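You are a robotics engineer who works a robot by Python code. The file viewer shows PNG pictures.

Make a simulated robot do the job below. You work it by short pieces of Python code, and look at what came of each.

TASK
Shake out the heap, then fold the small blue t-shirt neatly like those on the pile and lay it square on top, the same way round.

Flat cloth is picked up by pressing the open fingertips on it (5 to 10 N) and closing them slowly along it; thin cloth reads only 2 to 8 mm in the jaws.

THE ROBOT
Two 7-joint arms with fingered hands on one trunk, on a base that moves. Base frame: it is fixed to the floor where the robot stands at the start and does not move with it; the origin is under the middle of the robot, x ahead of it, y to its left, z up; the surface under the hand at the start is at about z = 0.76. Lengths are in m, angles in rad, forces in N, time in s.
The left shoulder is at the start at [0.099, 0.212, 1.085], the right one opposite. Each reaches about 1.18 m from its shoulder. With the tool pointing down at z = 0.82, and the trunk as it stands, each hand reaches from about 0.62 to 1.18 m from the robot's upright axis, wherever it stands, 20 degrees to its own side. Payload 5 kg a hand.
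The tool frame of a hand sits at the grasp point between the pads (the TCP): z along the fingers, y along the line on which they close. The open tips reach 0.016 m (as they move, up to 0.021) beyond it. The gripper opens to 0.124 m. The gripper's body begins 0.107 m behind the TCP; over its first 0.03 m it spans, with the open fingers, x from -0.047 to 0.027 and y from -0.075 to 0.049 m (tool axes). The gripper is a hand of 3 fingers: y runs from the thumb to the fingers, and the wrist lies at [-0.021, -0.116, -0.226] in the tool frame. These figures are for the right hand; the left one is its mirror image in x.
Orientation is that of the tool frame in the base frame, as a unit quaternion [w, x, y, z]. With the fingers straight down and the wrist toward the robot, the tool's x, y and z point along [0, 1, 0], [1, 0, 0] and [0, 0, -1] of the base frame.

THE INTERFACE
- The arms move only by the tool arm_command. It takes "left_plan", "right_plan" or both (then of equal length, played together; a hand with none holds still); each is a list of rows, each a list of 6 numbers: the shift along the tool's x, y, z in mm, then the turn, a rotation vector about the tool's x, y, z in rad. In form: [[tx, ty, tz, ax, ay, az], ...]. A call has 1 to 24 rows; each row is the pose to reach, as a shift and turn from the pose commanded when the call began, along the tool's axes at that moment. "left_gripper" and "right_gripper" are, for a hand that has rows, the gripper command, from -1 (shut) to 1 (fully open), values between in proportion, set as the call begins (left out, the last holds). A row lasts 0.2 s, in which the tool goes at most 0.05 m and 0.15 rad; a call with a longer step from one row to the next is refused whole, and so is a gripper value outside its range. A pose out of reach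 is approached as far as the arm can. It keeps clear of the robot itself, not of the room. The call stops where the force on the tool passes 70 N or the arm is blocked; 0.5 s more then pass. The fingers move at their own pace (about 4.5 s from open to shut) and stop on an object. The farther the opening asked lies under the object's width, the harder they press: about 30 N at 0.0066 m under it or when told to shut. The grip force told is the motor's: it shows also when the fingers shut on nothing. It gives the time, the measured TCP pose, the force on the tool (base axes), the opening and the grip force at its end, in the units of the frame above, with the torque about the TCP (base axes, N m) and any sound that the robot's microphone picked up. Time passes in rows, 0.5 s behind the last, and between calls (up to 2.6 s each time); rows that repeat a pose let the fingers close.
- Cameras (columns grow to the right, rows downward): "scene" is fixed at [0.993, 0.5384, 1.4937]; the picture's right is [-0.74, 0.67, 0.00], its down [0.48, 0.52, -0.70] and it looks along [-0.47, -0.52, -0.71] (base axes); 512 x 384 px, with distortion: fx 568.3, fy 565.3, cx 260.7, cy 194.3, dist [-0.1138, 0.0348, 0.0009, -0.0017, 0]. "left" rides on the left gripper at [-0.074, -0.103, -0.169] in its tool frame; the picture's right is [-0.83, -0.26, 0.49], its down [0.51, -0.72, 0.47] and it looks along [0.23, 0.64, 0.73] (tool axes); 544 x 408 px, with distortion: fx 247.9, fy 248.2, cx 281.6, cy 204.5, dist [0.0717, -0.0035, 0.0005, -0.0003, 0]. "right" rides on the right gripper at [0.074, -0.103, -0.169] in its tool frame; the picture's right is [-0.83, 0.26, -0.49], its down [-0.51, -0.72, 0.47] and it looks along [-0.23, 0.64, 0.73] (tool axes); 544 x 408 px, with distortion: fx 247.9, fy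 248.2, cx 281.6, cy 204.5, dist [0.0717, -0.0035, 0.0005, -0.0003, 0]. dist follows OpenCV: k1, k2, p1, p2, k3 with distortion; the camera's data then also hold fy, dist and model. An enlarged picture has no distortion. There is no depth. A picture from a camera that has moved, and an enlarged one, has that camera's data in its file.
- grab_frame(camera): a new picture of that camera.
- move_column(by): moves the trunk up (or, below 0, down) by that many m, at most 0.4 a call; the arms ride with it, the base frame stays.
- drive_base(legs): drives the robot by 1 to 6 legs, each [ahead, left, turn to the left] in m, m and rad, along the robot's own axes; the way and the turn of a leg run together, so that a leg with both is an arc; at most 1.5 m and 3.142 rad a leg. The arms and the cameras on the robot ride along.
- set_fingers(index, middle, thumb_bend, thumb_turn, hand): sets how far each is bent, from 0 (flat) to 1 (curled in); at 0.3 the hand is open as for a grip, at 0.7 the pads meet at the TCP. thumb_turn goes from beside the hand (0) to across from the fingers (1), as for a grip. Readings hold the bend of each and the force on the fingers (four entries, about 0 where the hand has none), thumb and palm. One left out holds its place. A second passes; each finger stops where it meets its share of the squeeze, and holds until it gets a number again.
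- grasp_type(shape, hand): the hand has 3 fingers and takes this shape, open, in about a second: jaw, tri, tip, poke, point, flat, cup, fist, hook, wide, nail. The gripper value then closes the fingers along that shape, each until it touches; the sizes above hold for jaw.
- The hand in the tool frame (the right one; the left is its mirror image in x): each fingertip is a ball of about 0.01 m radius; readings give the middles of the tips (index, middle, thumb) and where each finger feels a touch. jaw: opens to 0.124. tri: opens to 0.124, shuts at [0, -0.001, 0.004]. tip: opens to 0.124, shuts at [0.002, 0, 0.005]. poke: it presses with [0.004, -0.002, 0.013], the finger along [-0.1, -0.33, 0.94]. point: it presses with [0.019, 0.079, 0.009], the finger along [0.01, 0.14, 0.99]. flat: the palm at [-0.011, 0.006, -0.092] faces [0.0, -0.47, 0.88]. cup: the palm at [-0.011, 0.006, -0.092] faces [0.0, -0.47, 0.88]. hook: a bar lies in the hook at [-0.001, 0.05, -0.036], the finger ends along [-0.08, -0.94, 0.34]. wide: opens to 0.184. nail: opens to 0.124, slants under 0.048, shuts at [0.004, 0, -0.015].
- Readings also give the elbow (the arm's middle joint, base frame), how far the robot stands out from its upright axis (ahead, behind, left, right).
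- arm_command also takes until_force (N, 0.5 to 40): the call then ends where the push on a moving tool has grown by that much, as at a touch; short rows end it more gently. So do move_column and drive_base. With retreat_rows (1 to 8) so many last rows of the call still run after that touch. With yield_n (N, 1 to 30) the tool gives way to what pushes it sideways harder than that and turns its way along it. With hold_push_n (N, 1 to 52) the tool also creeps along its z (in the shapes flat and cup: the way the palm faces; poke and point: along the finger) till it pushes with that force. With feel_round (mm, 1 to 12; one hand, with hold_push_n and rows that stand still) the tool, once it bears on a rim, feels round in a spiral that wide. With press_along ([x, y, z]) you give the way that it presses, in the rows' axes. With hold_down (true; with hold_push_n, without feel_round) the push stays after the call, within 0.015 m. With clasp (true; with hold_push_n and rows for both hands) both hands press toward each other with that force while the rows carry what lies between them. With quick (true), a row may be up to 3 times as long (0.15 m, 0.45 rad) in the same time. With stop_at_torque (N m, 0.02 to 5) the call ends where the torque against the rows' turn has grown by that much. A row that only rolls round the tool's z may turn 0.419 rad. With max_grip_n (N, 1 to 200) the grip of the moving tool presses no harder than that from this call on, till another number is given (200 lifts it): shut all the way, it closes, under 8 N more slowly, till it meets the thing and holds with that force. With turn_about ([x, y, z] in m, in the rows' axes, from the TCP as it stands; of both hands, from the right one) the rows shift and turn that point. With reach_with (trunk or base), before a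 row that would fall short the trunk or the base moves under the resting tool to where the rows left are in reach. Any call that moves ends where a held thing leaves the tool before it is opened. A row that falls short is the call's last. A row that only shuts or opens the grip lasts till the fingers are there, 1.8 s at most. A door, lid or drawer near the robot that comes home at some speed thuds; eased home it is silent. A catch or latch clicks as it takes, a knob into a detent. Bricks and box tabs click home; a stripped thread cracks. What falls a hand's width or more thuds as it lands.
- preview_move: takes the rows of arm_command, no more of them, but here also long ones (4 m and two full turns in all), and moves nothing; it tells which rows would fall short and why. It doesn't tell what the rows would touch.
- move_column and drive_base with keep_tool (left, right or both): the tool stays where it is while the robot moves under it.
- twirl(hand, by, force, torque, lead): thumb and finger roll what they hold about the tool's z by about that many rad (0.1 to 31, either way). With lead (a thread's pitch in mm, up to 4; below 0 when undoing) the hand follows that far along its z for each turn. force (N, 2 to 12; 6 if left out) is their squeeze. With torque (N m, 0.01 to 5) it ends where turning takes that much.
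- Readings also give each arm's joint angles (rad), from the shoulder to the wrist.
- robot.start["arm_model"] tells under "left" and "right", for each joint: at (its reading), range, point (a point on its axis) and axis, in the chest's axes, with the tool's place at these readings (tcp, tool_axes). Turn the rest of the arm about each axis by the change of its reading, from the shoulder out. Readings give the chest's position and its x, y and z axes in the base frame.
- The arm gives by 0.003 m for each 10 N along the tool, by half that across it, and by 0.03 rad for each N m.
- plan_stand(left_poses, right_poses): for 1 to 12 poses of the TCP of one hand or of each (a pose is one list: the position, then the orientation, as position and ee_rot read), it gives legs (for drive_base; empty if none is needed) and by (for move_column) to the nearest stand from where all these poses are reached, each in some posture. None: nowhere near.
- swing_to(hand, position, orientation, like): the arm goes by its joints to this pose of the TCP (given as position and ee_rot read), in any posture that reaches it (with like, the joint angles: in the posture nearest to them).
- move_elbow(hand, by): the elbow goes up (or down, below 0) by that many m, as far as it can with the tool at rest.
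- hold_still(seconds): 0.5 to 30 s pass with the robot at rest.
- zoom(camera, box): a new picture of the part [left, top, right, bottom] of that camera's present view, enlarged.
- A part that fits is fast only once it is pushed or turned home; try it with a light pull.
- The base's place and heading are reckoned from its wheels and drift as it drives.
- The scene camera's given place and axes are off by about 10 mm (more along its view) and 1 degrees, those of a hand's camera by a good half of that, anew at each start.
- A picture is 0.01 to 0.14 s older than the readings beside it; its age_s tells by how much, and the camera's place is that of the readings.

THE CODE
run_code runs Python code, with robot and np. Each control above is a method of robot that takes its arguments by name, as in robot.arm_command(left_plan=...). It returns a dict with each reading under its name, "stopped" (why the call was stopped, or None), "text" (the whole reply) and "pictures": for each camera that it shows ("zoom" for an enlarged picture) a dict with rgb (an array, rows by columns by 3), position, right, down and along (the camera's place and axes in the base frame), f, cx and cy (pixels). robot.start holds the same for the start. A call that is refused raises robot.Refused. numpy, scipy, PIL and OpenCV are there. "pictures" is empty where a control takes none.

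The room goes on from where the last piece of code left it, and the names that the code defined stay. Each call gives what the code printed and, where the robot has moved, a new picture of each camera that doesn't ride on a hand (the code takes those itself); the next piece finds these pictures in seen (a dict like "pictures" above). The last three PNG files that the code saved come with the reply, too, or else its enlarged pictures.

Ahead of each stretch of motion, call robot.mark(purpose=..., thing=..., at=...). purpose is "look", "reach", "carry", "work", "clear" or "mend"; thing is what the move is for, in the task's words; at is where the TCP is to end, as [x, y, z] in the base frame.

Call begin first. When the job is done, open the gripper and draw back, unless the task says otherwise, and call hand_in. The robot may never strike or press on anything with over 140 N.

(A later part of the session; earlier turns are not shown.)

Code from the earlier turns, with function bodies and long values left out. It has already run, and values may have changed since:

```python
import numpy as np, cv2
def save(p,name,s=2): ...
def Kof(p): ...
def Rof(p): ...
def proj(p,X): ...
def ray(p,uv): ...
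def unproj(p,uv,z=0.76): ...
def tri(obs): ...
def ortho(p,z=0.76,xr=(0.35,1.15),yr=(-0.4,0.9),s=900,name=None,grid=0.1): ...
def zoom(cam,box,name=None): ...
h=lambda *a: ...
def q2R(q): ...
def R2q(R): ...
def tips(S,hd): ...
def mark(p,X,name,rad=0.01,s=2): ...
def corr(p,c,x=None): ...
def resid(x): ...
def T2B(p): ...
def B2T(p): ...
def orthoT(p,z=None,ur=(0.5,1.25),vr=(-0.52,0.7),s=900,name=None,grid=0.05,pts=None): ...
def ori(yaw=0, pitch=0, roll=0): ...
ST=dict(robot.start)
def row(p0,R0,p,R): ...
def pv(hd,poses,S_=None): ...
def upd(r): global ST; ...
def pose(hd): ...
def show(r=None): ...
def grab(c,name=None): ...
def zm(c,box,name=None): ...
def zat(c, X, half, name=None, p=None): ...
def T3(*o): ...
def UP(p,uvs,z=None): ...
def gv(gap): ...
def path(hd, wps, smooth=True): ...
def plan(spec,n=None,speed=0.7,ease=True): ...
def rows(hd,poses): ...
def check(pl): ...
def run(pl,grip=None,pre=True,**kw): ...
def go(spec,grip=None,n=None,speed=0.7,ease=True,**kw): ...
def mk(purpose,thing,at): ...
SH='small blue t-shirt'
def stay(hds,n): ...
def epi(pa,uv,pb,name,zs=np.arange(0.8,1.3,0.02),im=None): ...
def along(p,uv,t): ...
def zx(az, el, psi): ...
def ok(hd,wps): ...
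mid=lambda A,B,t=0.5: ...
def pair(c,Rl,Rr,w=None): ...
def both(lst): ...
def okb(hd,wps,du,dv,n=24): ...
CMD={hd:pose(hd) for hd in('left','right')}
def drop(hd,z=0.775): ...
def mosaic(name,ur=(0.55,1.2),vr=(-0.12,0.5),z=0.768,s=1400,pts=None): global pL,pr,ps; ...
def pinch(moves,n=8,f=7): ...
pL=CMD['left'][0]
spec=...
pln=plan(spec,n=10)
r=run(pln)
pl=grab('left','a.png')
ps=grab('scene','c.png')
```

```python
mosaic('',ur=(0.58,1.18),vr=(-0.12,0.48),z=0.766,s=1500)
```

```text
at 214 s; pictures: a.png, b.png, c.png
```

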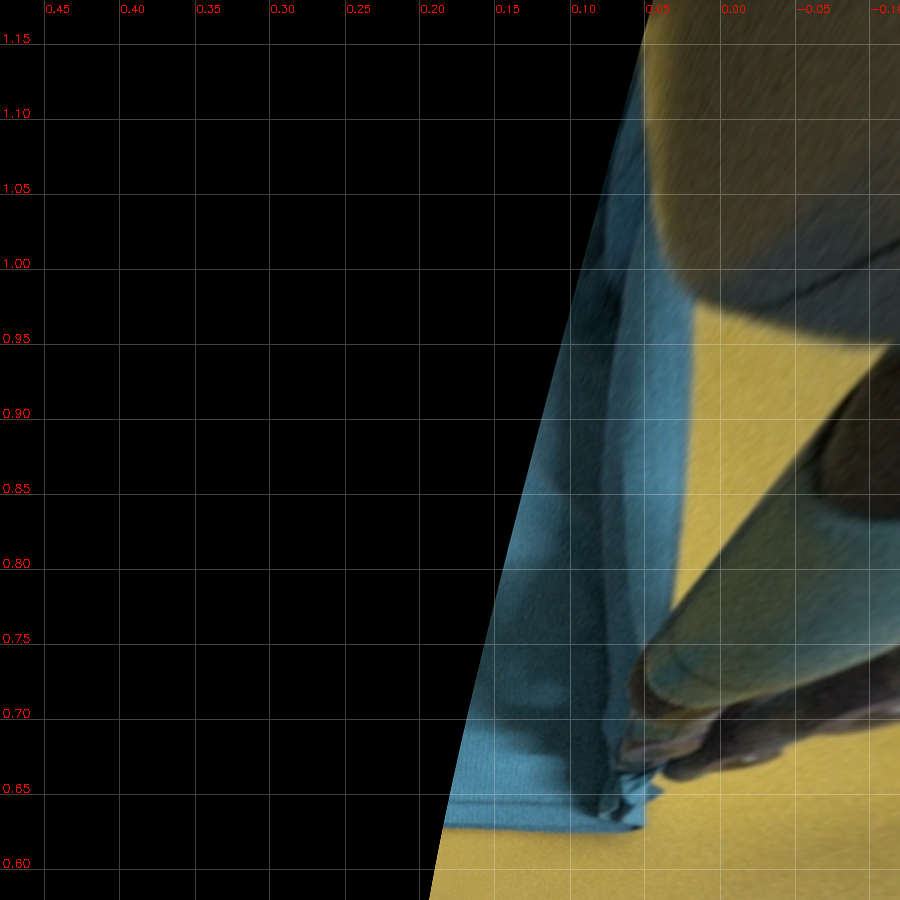

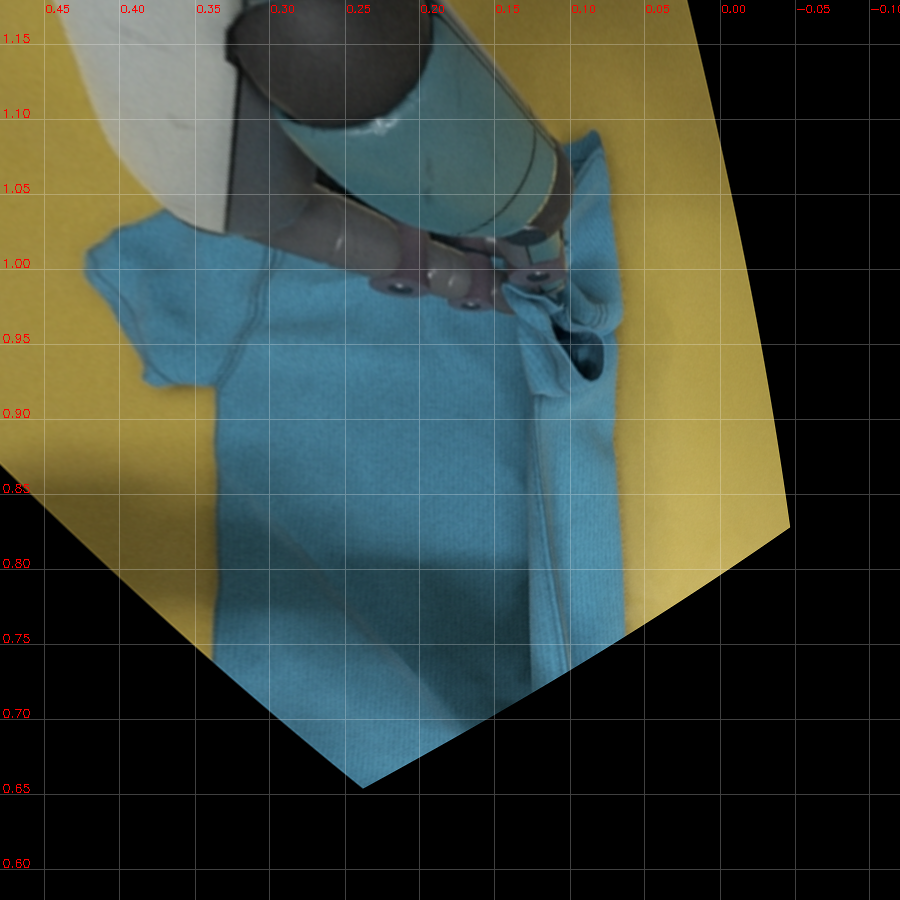

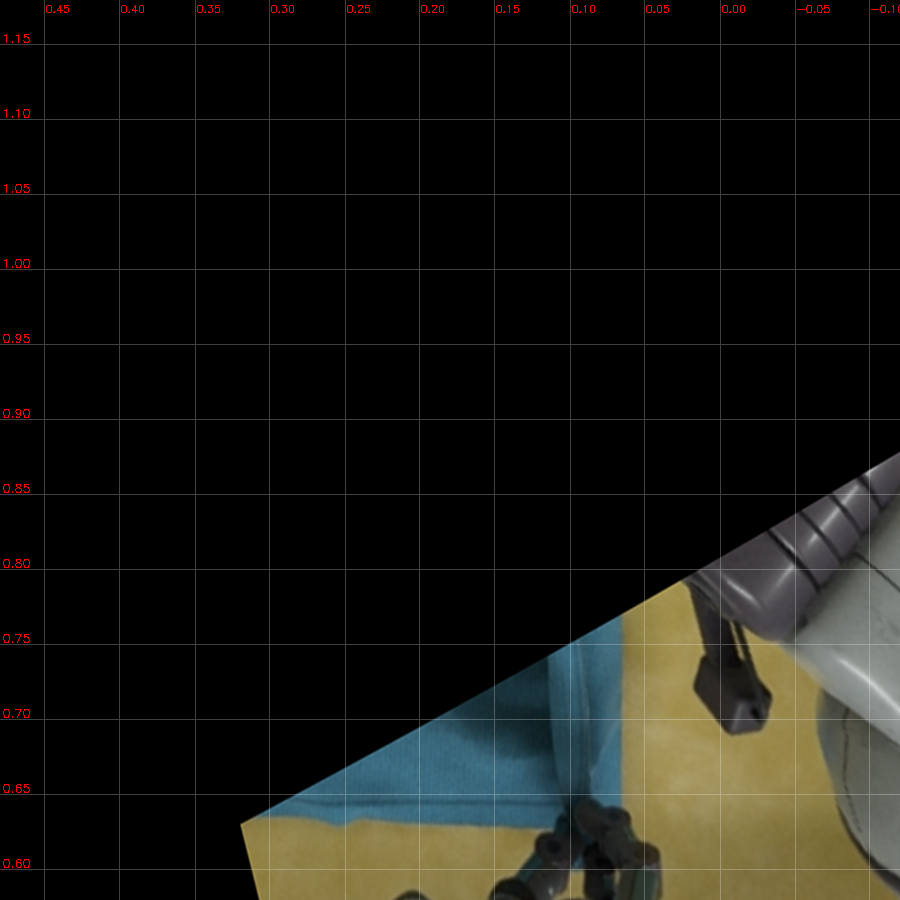

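```python
spec={'left':[([0.651,0.113,0.812],ori(-88,24)),([0.652,0.124,0.796],ori(-88,26))],
      'right':[([0.964,0.146,0.833],ori(85,-24)),([0.964,0.162,0.802],ori(85,-26))]}
pln=plan(spec,n=4); print(check(pln))
r=run(pln); show(r)
pl=grab('left','a.png'); pr=grab('right','b.png')
orthoT(pr,0.768,(0.58,1.18),(-0.12,0.48),1500,'c.png')
```

```text
every row is in reach
left fingertips at the last pose, as now bent (base frame): [[0.581, 0.301, 0.792], [0.602, 0.312, 0.791], [0.585, 0.317, 0.786]]
right fingertips at the last pose, as now bent (base frame): [[0.862, 0.442, 0.791], [0.887, 0.444, 0.796], [0.875, 0.429, 0.801]]
stopped: None | t 215.2
left [0.6521 0.1249 0.7942] yaw -88 z [ 0.02 -0.44 -0.9 ] F [-0.  -0.1 -0.3] gap 0.0 grip 30.3 [0.0, 0.1, 0.0, 0.0, 0.0, 0.0]
right [0.9627 0.1624 0.7987] yaw 85 z [-0.04 -0.44 -0.9 ] F [-0.6 -0.   0.3] gap 0.0 grip 30.2 [0.1, 0.1, 0.0, 0.0, 0.1, 0.0]
at 215 s; pictures: scene, a.png, b.png, c.png
```

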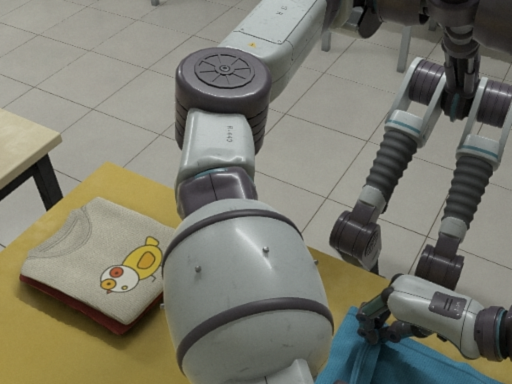

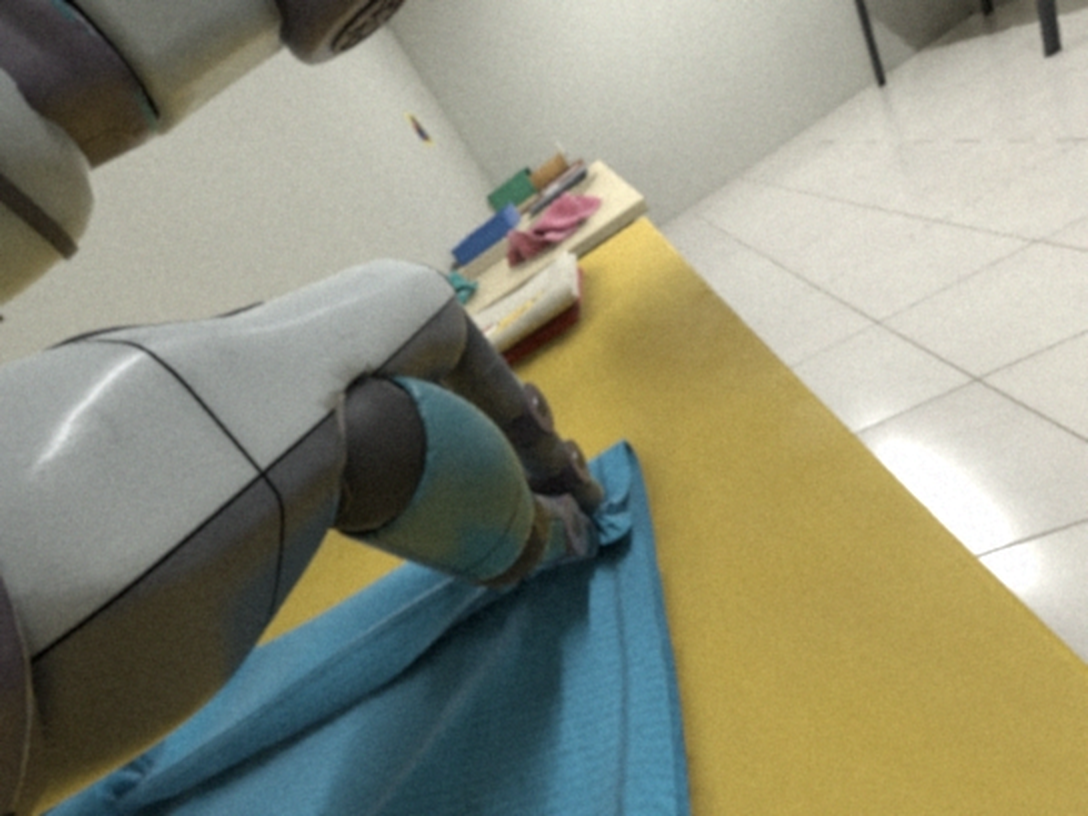

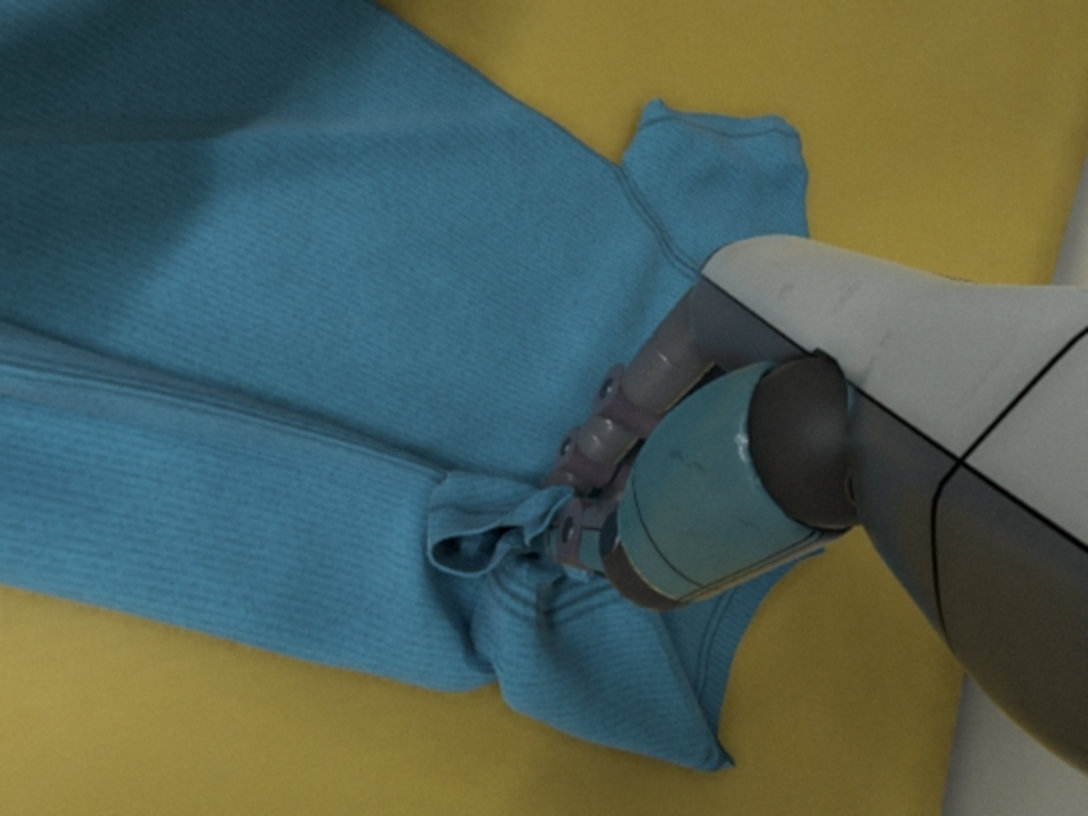

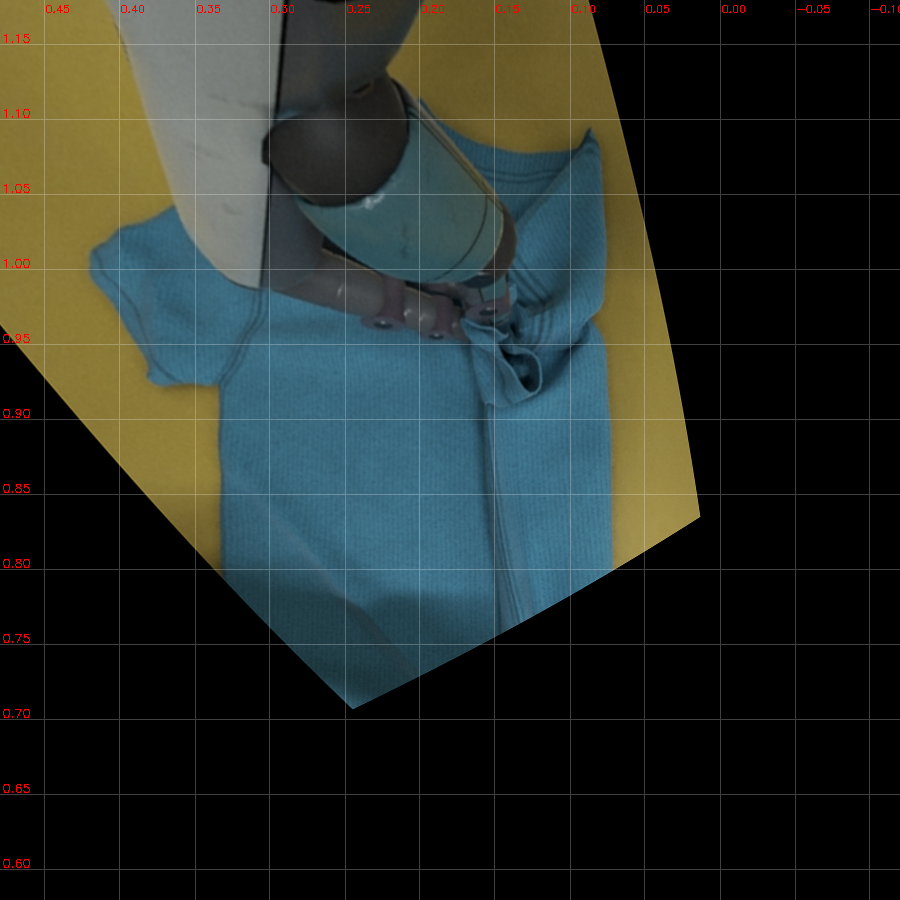

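```python
mk('clear',SH,[0.652,0.135,0.83])
r=run(stay(['left','right'],6),grip={'left':0.035,'right':0.035},pre=False); show(r)
spec={'left':[([0.652,0.138,0.83],ori(-88,24)),([0.70,0.27,0.88],ori(-80,14)),([0.82,0.39,0.89],ori(-72,6)),([0.93,0.41,0.87],ori(-68,4)),([0.99,0.40,0.84],ori(-66,4))],
      'right':[([0.964,0.172,0.84],ori(85,-24)),([0.90,0.15,0.88],ori(85,-18)),([0.78,0.14,0.89],ori(86,-12)),([0.68,0.20,0.87],ori(88,-8)),([0.66,0.31,0.84],ori(88,-6))]}
pln=plan(spec); print(len(pln['left'])); print(check(pln))
```

```text
stopped: None | t 217.2
left [0.6524 0.1246 0.7945] yaw -88 z [ 0.02 -0.43 -0.9 ] F [ 0.5 -0.1  1.7] gap 0.0355 grip 0.1 [0.0, 0.0, 0.1, 0.0, 0.1, 0.0]
right [0.9628 0.1619 0.7988] yaw 85 z [-0.04 -0.44 -0.9 ] F [-0.5 -0.2 -0.1] gap 0.0347 grip 0.0 [0.1, 0.0, 0.0, 0.0, 0.1, 0.0]
17
every row is in reach
left fingertips at the last pose, as now bent (base frame): [[0.839, 0.65, 0.835], [0.857, 0.665, 0.835], [0.809, 0.696, 0.833]]
right fingertips at the last pose, as now bent (base frame): [[0.523, 0.513, 0.83], [0.546, 0.52, 0.83], [0.546, 0.462, 0.837]]
at 217 s; pictures: scene
```

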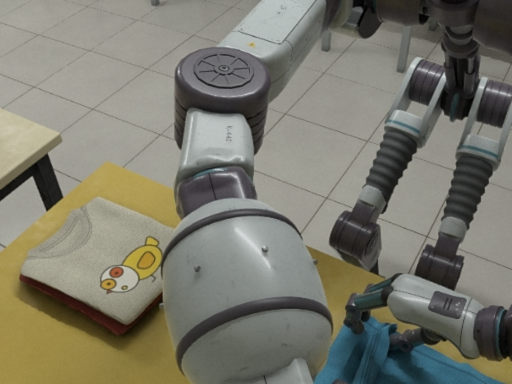

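```python
mk('reach',SH,[0.99,0.40,0.785])
r=run(pln); show(r)
pl=grab('left','a.png'); pr=grab('right','b.png')
orthoT(pl,0.766,(0.58,1.18),(-0.12,0.48),1500,'c.png')
```

```text
stopped: None | t 221.1
left [0.9896 0.4008 0.8384] yaw -66 z [ 0.02 -0.06 -1.  ] F [-0.1  0.1  0.2] gap 0.0354 grip 0.1 [0.0, 0.1, 0.1, 0.1, 0.0, 0.0]
right [0.6581 0.3092 0.8373] yaw 88 z [-0.01 -0.1  -0.99] F [0. 0. 0.] gap 0.0347 grip 0.0 [0.0, 0.0, 0.0, 0.1, 0.0, 0.1]
at 221 s; pictures: scene, a.png, b.png, c.png
```

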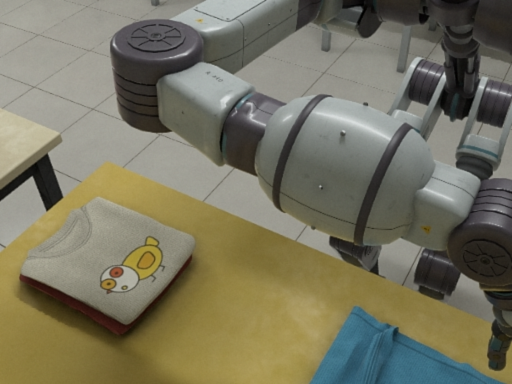

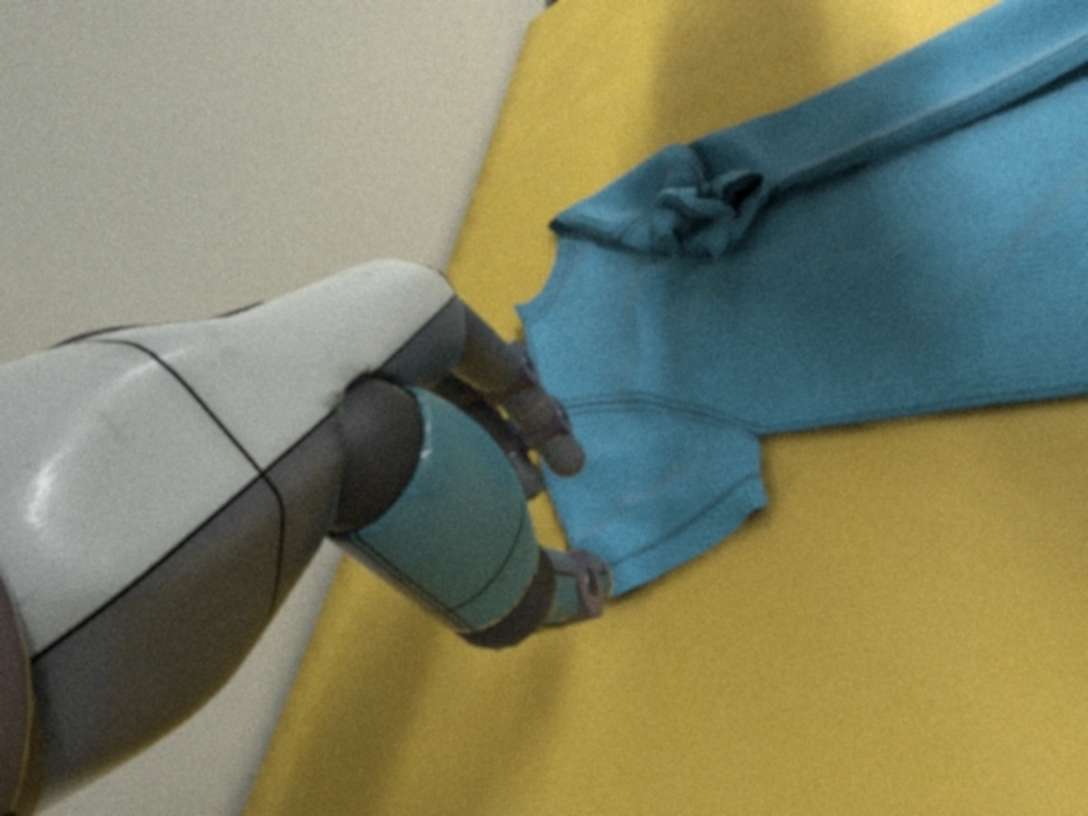

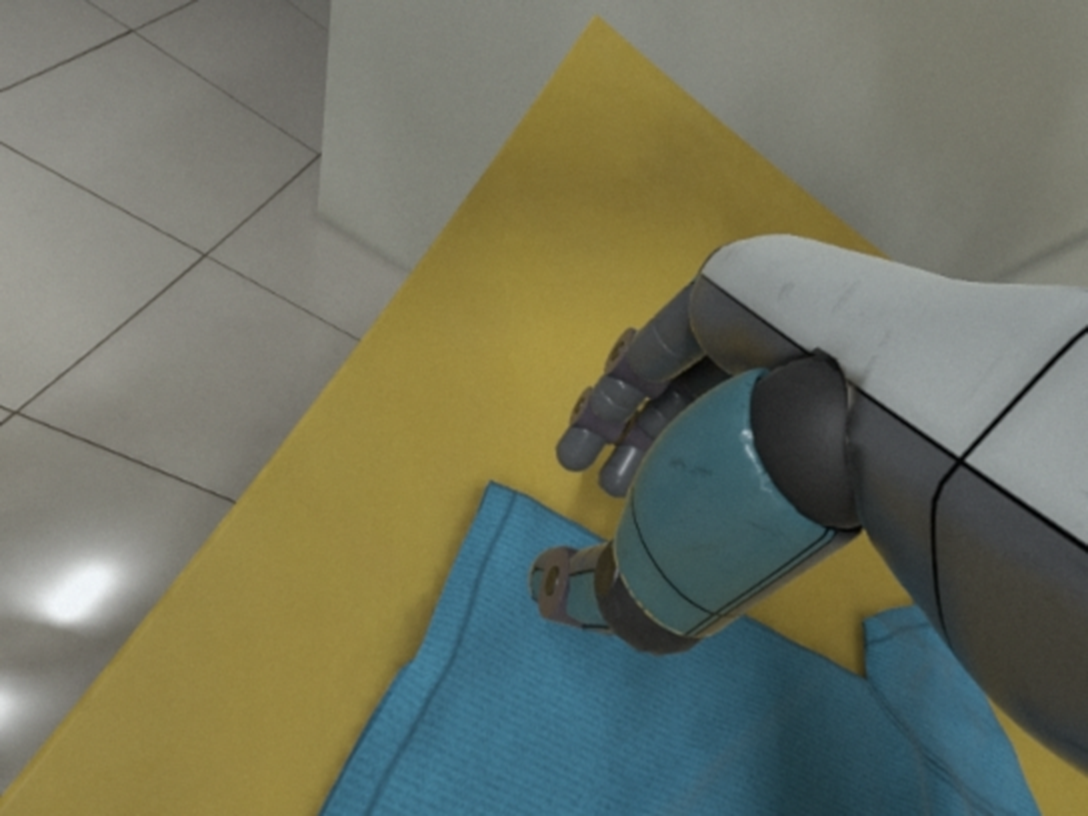

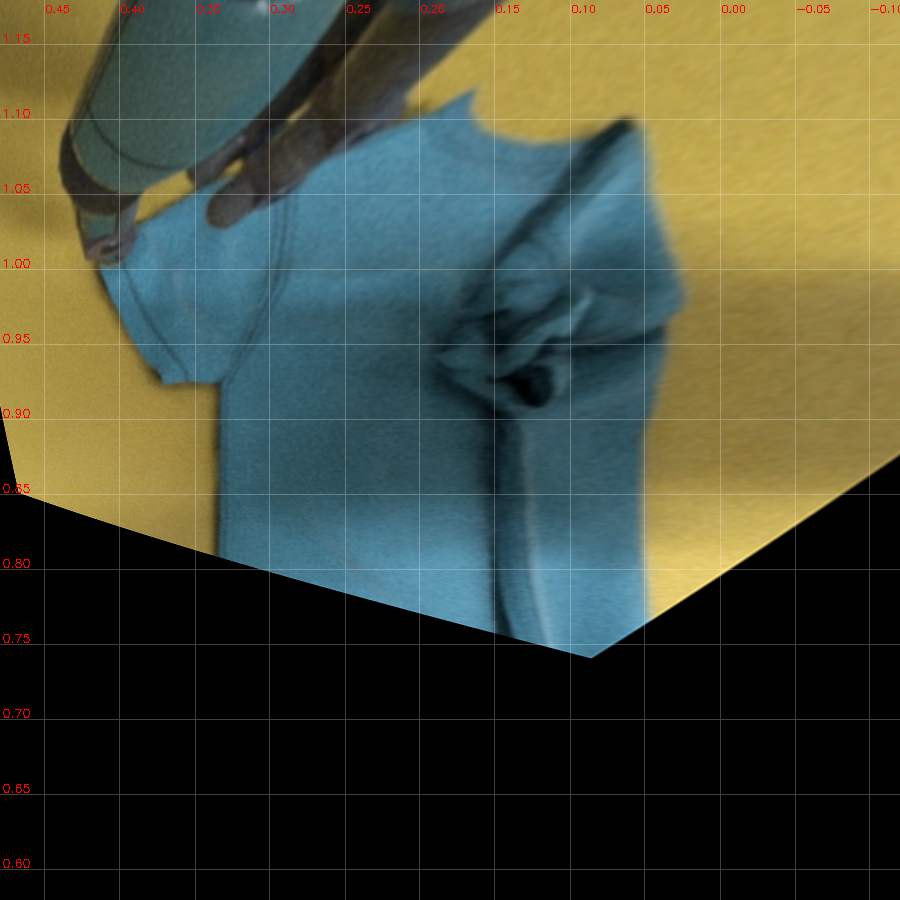

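```python
za=zm('left',[300,55,410,140],'a.png')
orthoT(pr,0.766,(0.55,1.05),(0.0,0.5),1800,'b.png',grid=0.02)
ps=grab('scene'); orthoT(ps,0.768,(0.55,0.85),(0.02,0.32),3000,'c.png',grid=0.02)
```

```text
at 221 s; pictures: a.png, b.png, c.png
```

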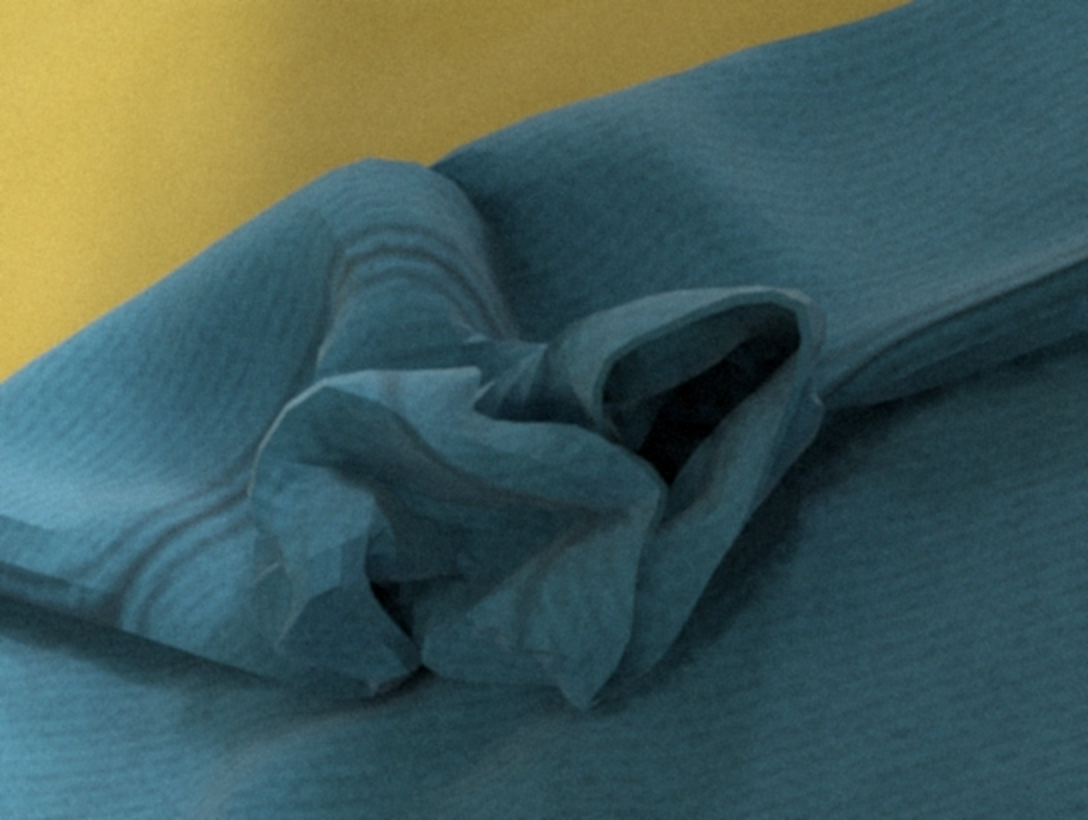

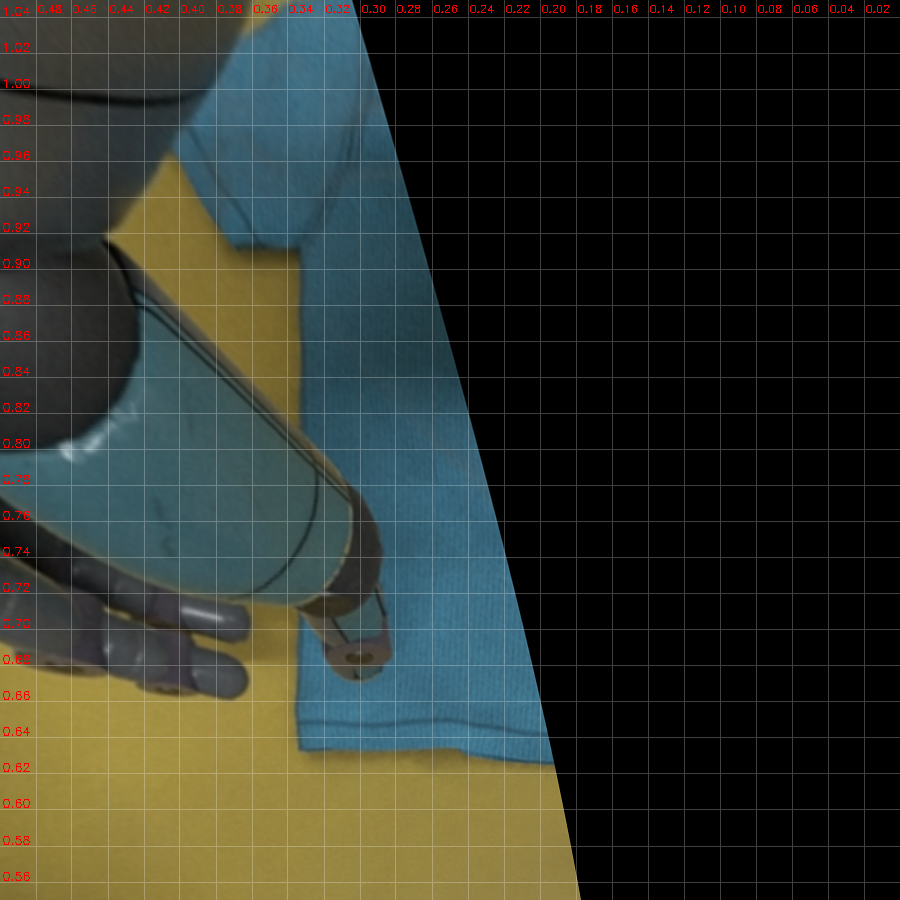

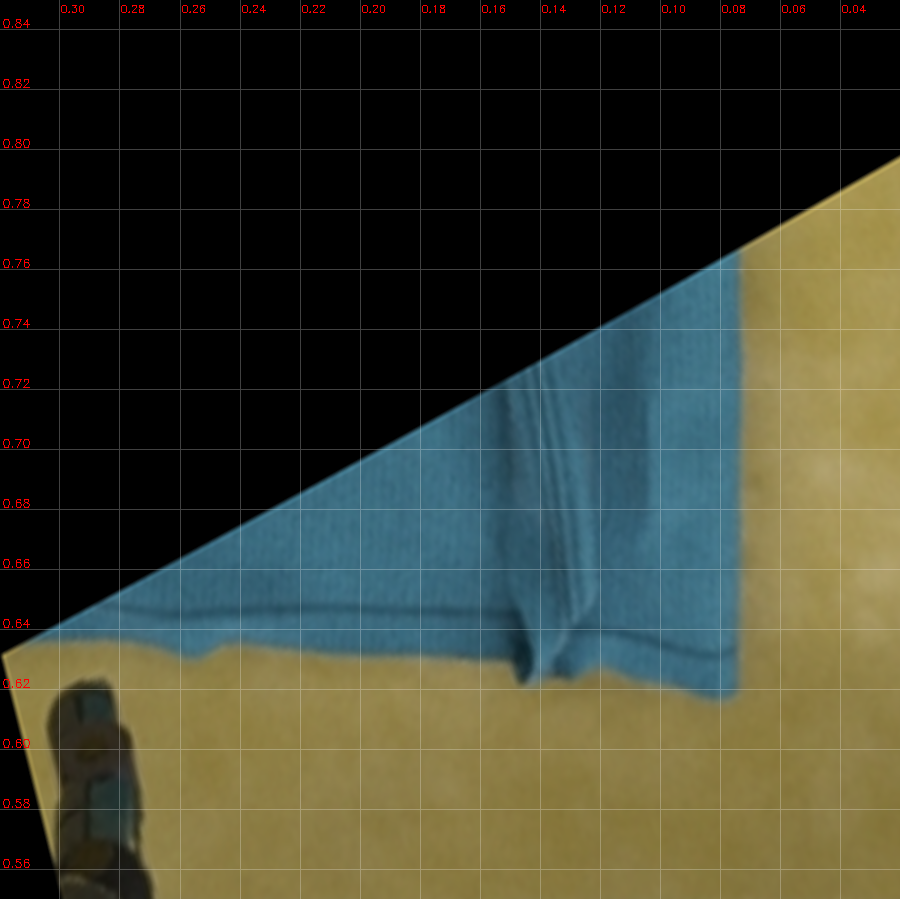

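```python
za0=za; pl0=pl
for yw,pt in ((-66,10),(-80,15),(-50,10)):
    print(yw,pt,ok('left',[([0.98,0.2,0.85],ori(yw,pt)),([0.975,0.135,0.795],ori(yw,pt)),([1.01,0.23,0.795],ori(yw,pt))]))
mk('mend','right sleeve of the '+SH,[0.975,0.14,0.80])
pln=plan({'left':[([0.985,0.30,0.852],ori(-66,8)),([0.98,0.20,0.848],ori(-66,10))],'right':[([0.663,0.321,0.80],None)]})
print(check(pln))
```

```text
-66 10 ok
-80 15 ok
-50 10 ok
every row is in reach
left fingertips at the last pose, as now bent (base frame): [[0.889, 0.455, 0.846], [0.907, 0.471, 0.846], [0.859, 0.502, 0.837]]
right fingertips at the last pose, as now bent (base frame): [[0.523, 0.525, 0.79], [0.546, 0.531, 0.79], [0.545, 0.473, 0.797]]
at 221 s; pictures: scene
```

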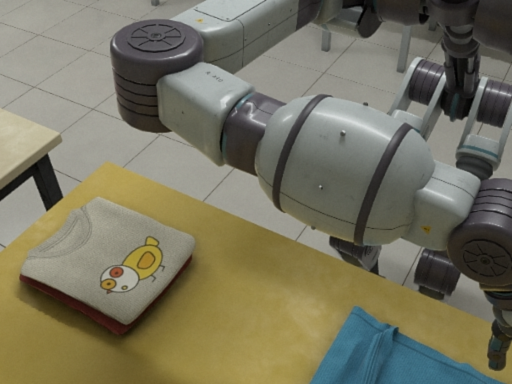

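```python
r=run(pln); show(r)
pl=grab('left','a.png'); pr=grab('right')
zb=zm('left',[240,130,370,250],'b.png')
orthoT(pl,0.785,(0.85,1.15),(0.02,0.32),3000,'c.png',grid=0.02)
print(np.round(B2T(np.array(tips(ST,'right'))),4))
```

```text
stopped: None | t 222.8
left [0.9802 0.2011 0.8454] yaw -66 z [ 0.07 -0.15 -0.99] F [ 0.  -0.2 -0.1] gap 0.0354 grip 0.0 [0.0, 0.0, 0.0, 0.1, 0.0, 0.0]
right [0.6613 0.3208 0.7973] yaw 88 z [-0.01 -0.1  -0.99] F [-0.1  0.3 -0.1] gap 0.0347 grip 0.1 [0.1, 0.1, 0.0, 0.0, 0.0, 0.1]
[[0.6552 0.3471 0.7899]
 [0.6778 0.3466 0.7891]
 [0.6604 0.2911 0.7962]]
at 223 s; pictures: scene, a.png, b.png, c.png
```

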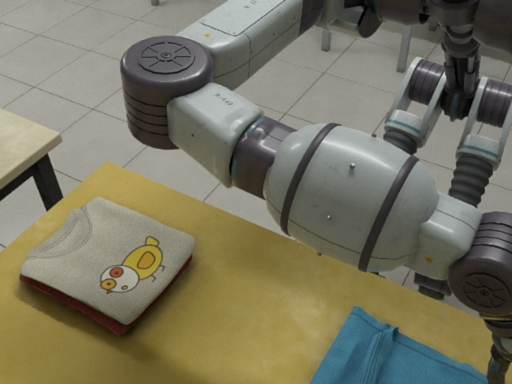

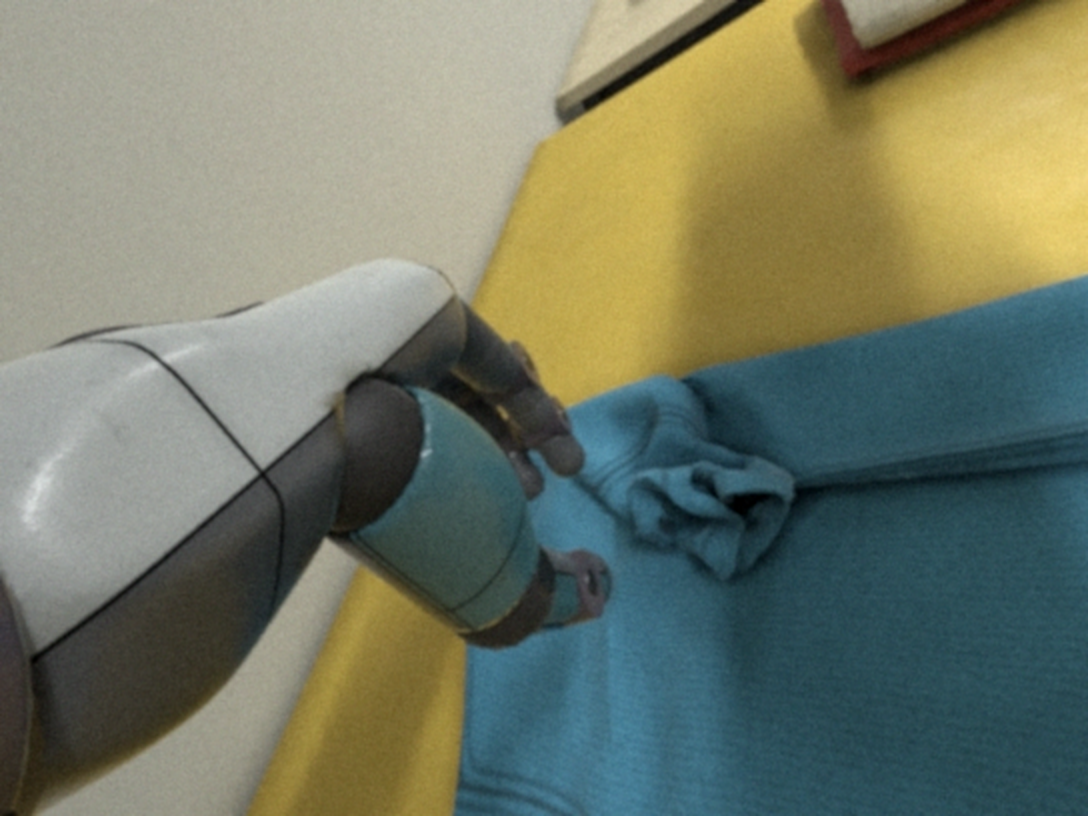

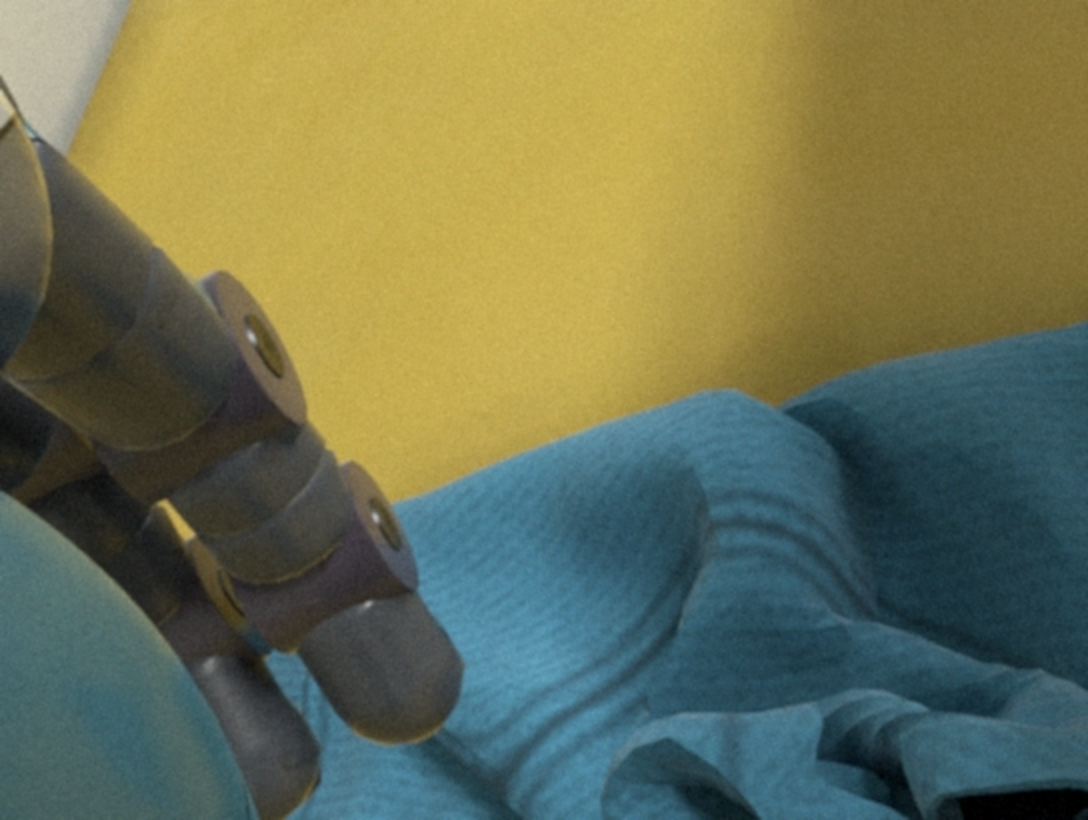

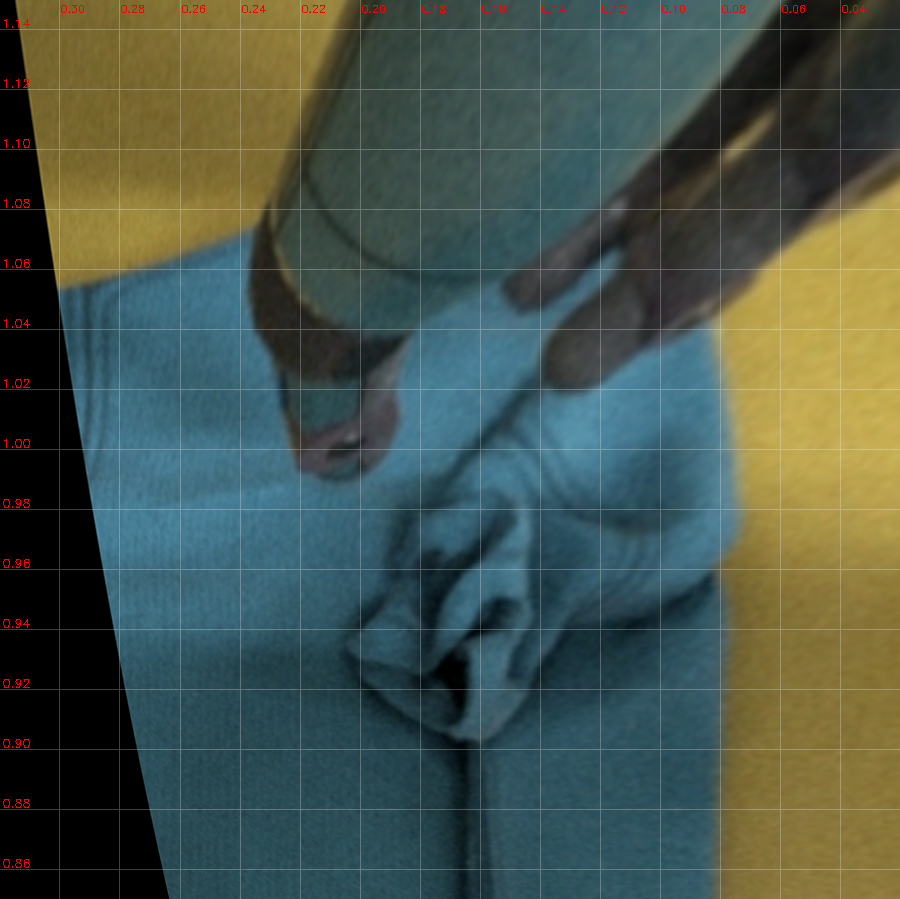

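```python
zb=zm('left',[300,205,420,295],'a.png')
```

```text
at 223 s; pictures: a.png
```

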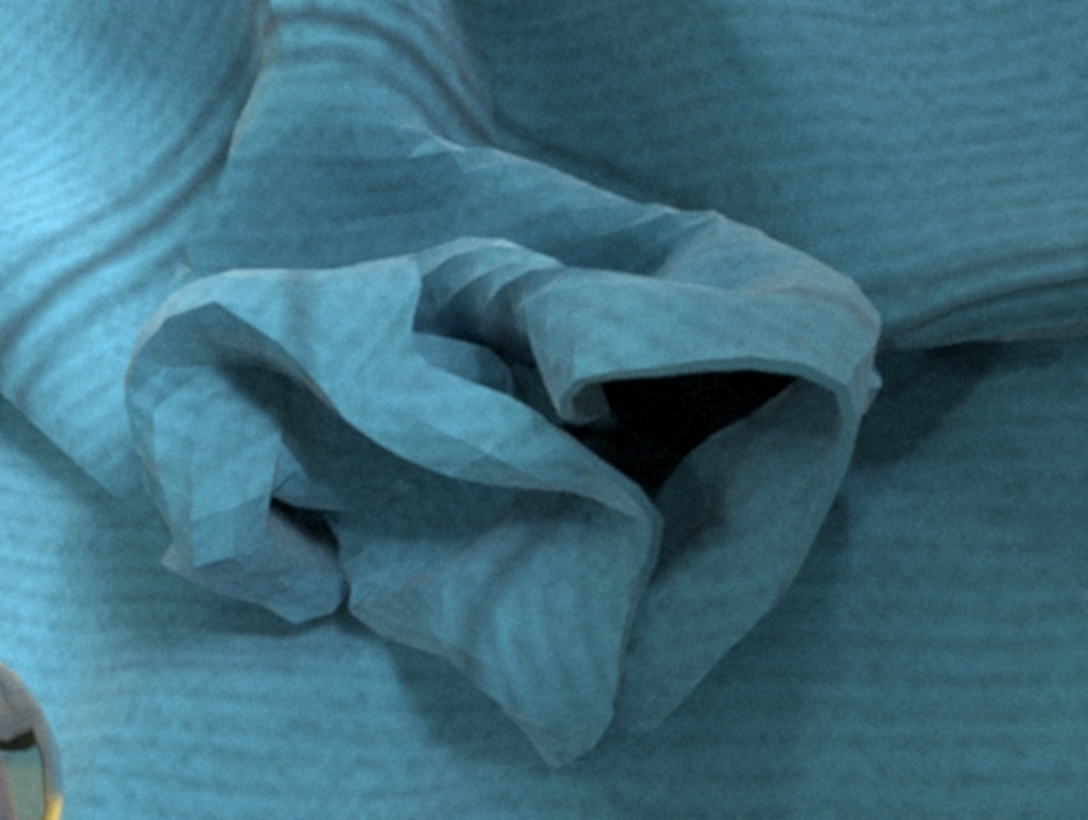

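```python
for nm,a,b in (('flange corner',(478,370),(418,256)),('cuff mid',(665,495),(660,520)),('tip',(587,707),(555,765)),('loop',(812,305),(845,390)),('left tip',(375,692),(300,620)),('left flange',(330,380),(215,280)),('notch',(478,412),(413,332)),('armpit',(820,402),(880,383))):
    print(nm,T3((za0,a),(zb,b)))
```

```text
flange corner (array([0.9452, 0.1545, 0.7989]), array([0.0001, 0.0001]))
cuff mid (array([0.9238, 0.182 , 0.7887]), array([0., 0.]))
tip (array([0.939 , 0.2001, 0.7739]), array([0.0001, 0.0001]))
loop (array([0.9018, 0.1802, 0.8066]), array([0.0006, 0.0006]))
left tip (array([0.9682, 0.1828, 0.7739]), array([0.0007, 0.0007]))
left flange (array([0.9623, 0.162 , 0.8109]), array([0.0002, 0.0002]))
notch (array([0.9454, 0.1637, 0.7987]), array([0., 0.]))
armpit (array([0.9042, 0.1661, 0.7826]), array([0.0003, 0.0003]))
at 223 s; pictures: none, as the robot has not moved
```

```python
r=go({'left':[([0.964,0.172,0.832],ori(-70,10)),([0.960,0.168,0.800],ori(-72,10))]},n=5); show(r)
print(np.round(B2T(np.array(tips(ST,'left'))),4))
zm('left',[250,200,380,320],'a.png')
```

```text
stopped: None | t 224.2
left [0.9602 0.1695 0.7972] yaw -72 z [ 0.05 -0.16 -0.99] F [ 0.5  0.2 -0.2] gap 0.0354 grip 0.1 [0.1, 0.0, 0.1, 0.0, 0.0, 0.1]
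right [0.6616 0.3205 0.7973] yaw 88 z [-0.01 -0.1  -0.99] F [ 0.   0.1 -0.1] gap 0.0347 grip 0.1 [0.1, 0.0, 0.0, 0.0, 0.0, 0.0]
[[0.9609 0.1411 0.7964]
 [0.9839 0.1485 0.7963]
 [0.9516 0.1955 0.789 ]]
at 224 s; pictures: scene, a.png
```

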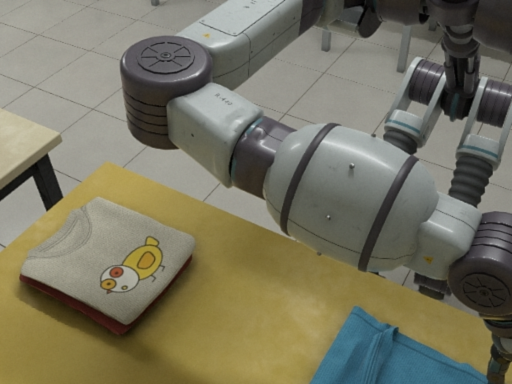

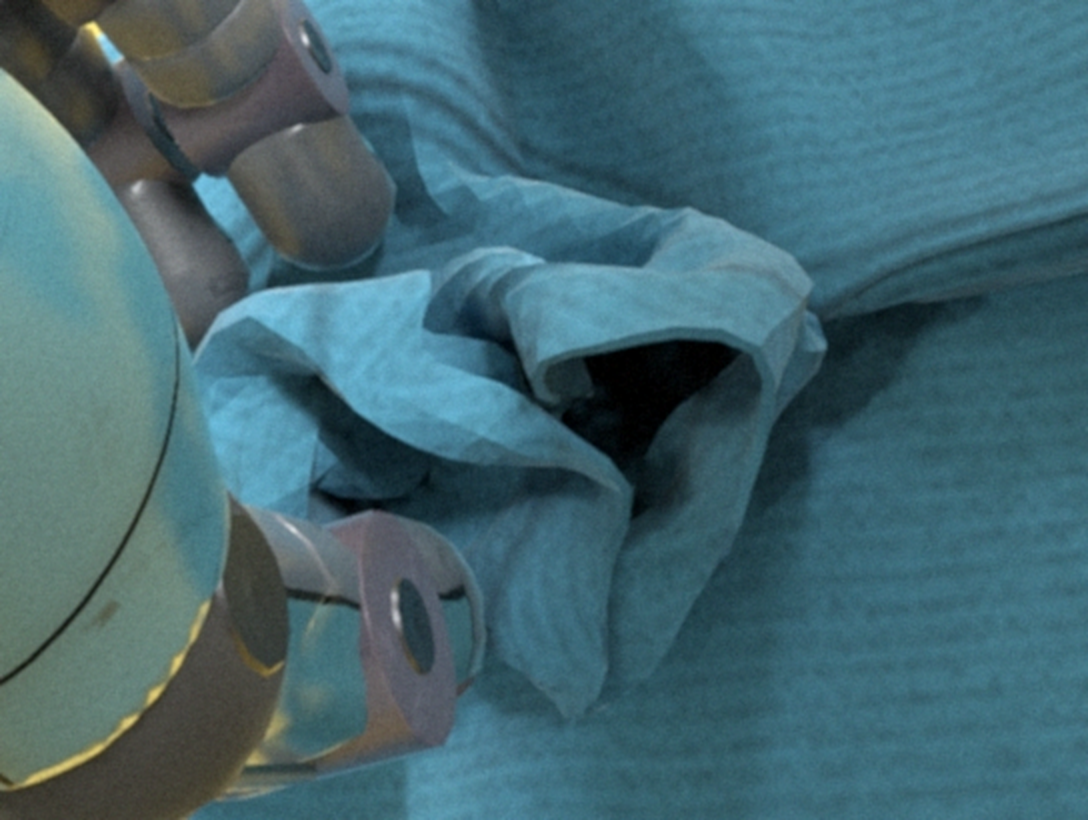

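```python
pL=CMD['left'][0]
r=go({'left':[(pL+[0,0,0.003],None)]},n=7,ease=False,grip={'left':0.0}); show(r)
pln=plan({'left':[([0.975,0.195,0.812],ori(-76,16)),([1.0,0.232,0.797],ori(-80,24))]},n=6); print(check(pln))
r=run(pln); show(r)
pl=grab('left','a.png')
orthoT(pl,0.775,(0.85,1.15),(0.02,0.32),3000,'c.png',grid=0.02)
```

```text
stopped: None | t 228.0
left [0.9599 0.1695 0.8011] yaw -72 z [ 0.05 -0.16 -0.99] F [ 0.2  0.2 -0.2] gap 0.0 grip 30.0 [0.0, 0.0, 0.0, 0.1, 0.0, 0.1]
right [0.6614 0.3205 0.7974] yaw 88 z [-0.01 -0.1  -0.99] F [0.  0.1 0.2] gap 0.0347 grip 0.1 [0.0, 0.0, 0.0, 0.0, 0.0, 0.1]
every row is in reach
left fingertips at the last pose, as now bent (base frame): [[0.882, 0.506, 0.792], [0.9, 0.518, 0.791], [0.882, 0.525, 0.786]]
stopped: None | t 229.7
left [1.0002 0.2334 0.7944] yaw -80 z [ 0.07 -0.4  -0.91] F [ 0.   0.  -0.1] gap 0.0 grip 29.9 [0.0, 0.0, 0.0, 0.1, 0.0, 0.0]
right [0.6617 0.3205 0.7972] yaw 88 z [-0.01 -0.1  -0.99] F [-0.3  0.1  0.1] gap 0.0347 grip 0.1 [0.1, 0.1, 0.1, 0.0, 0.0, 0.1]
at 230 s; pictures: scene, a.png, c.png
```

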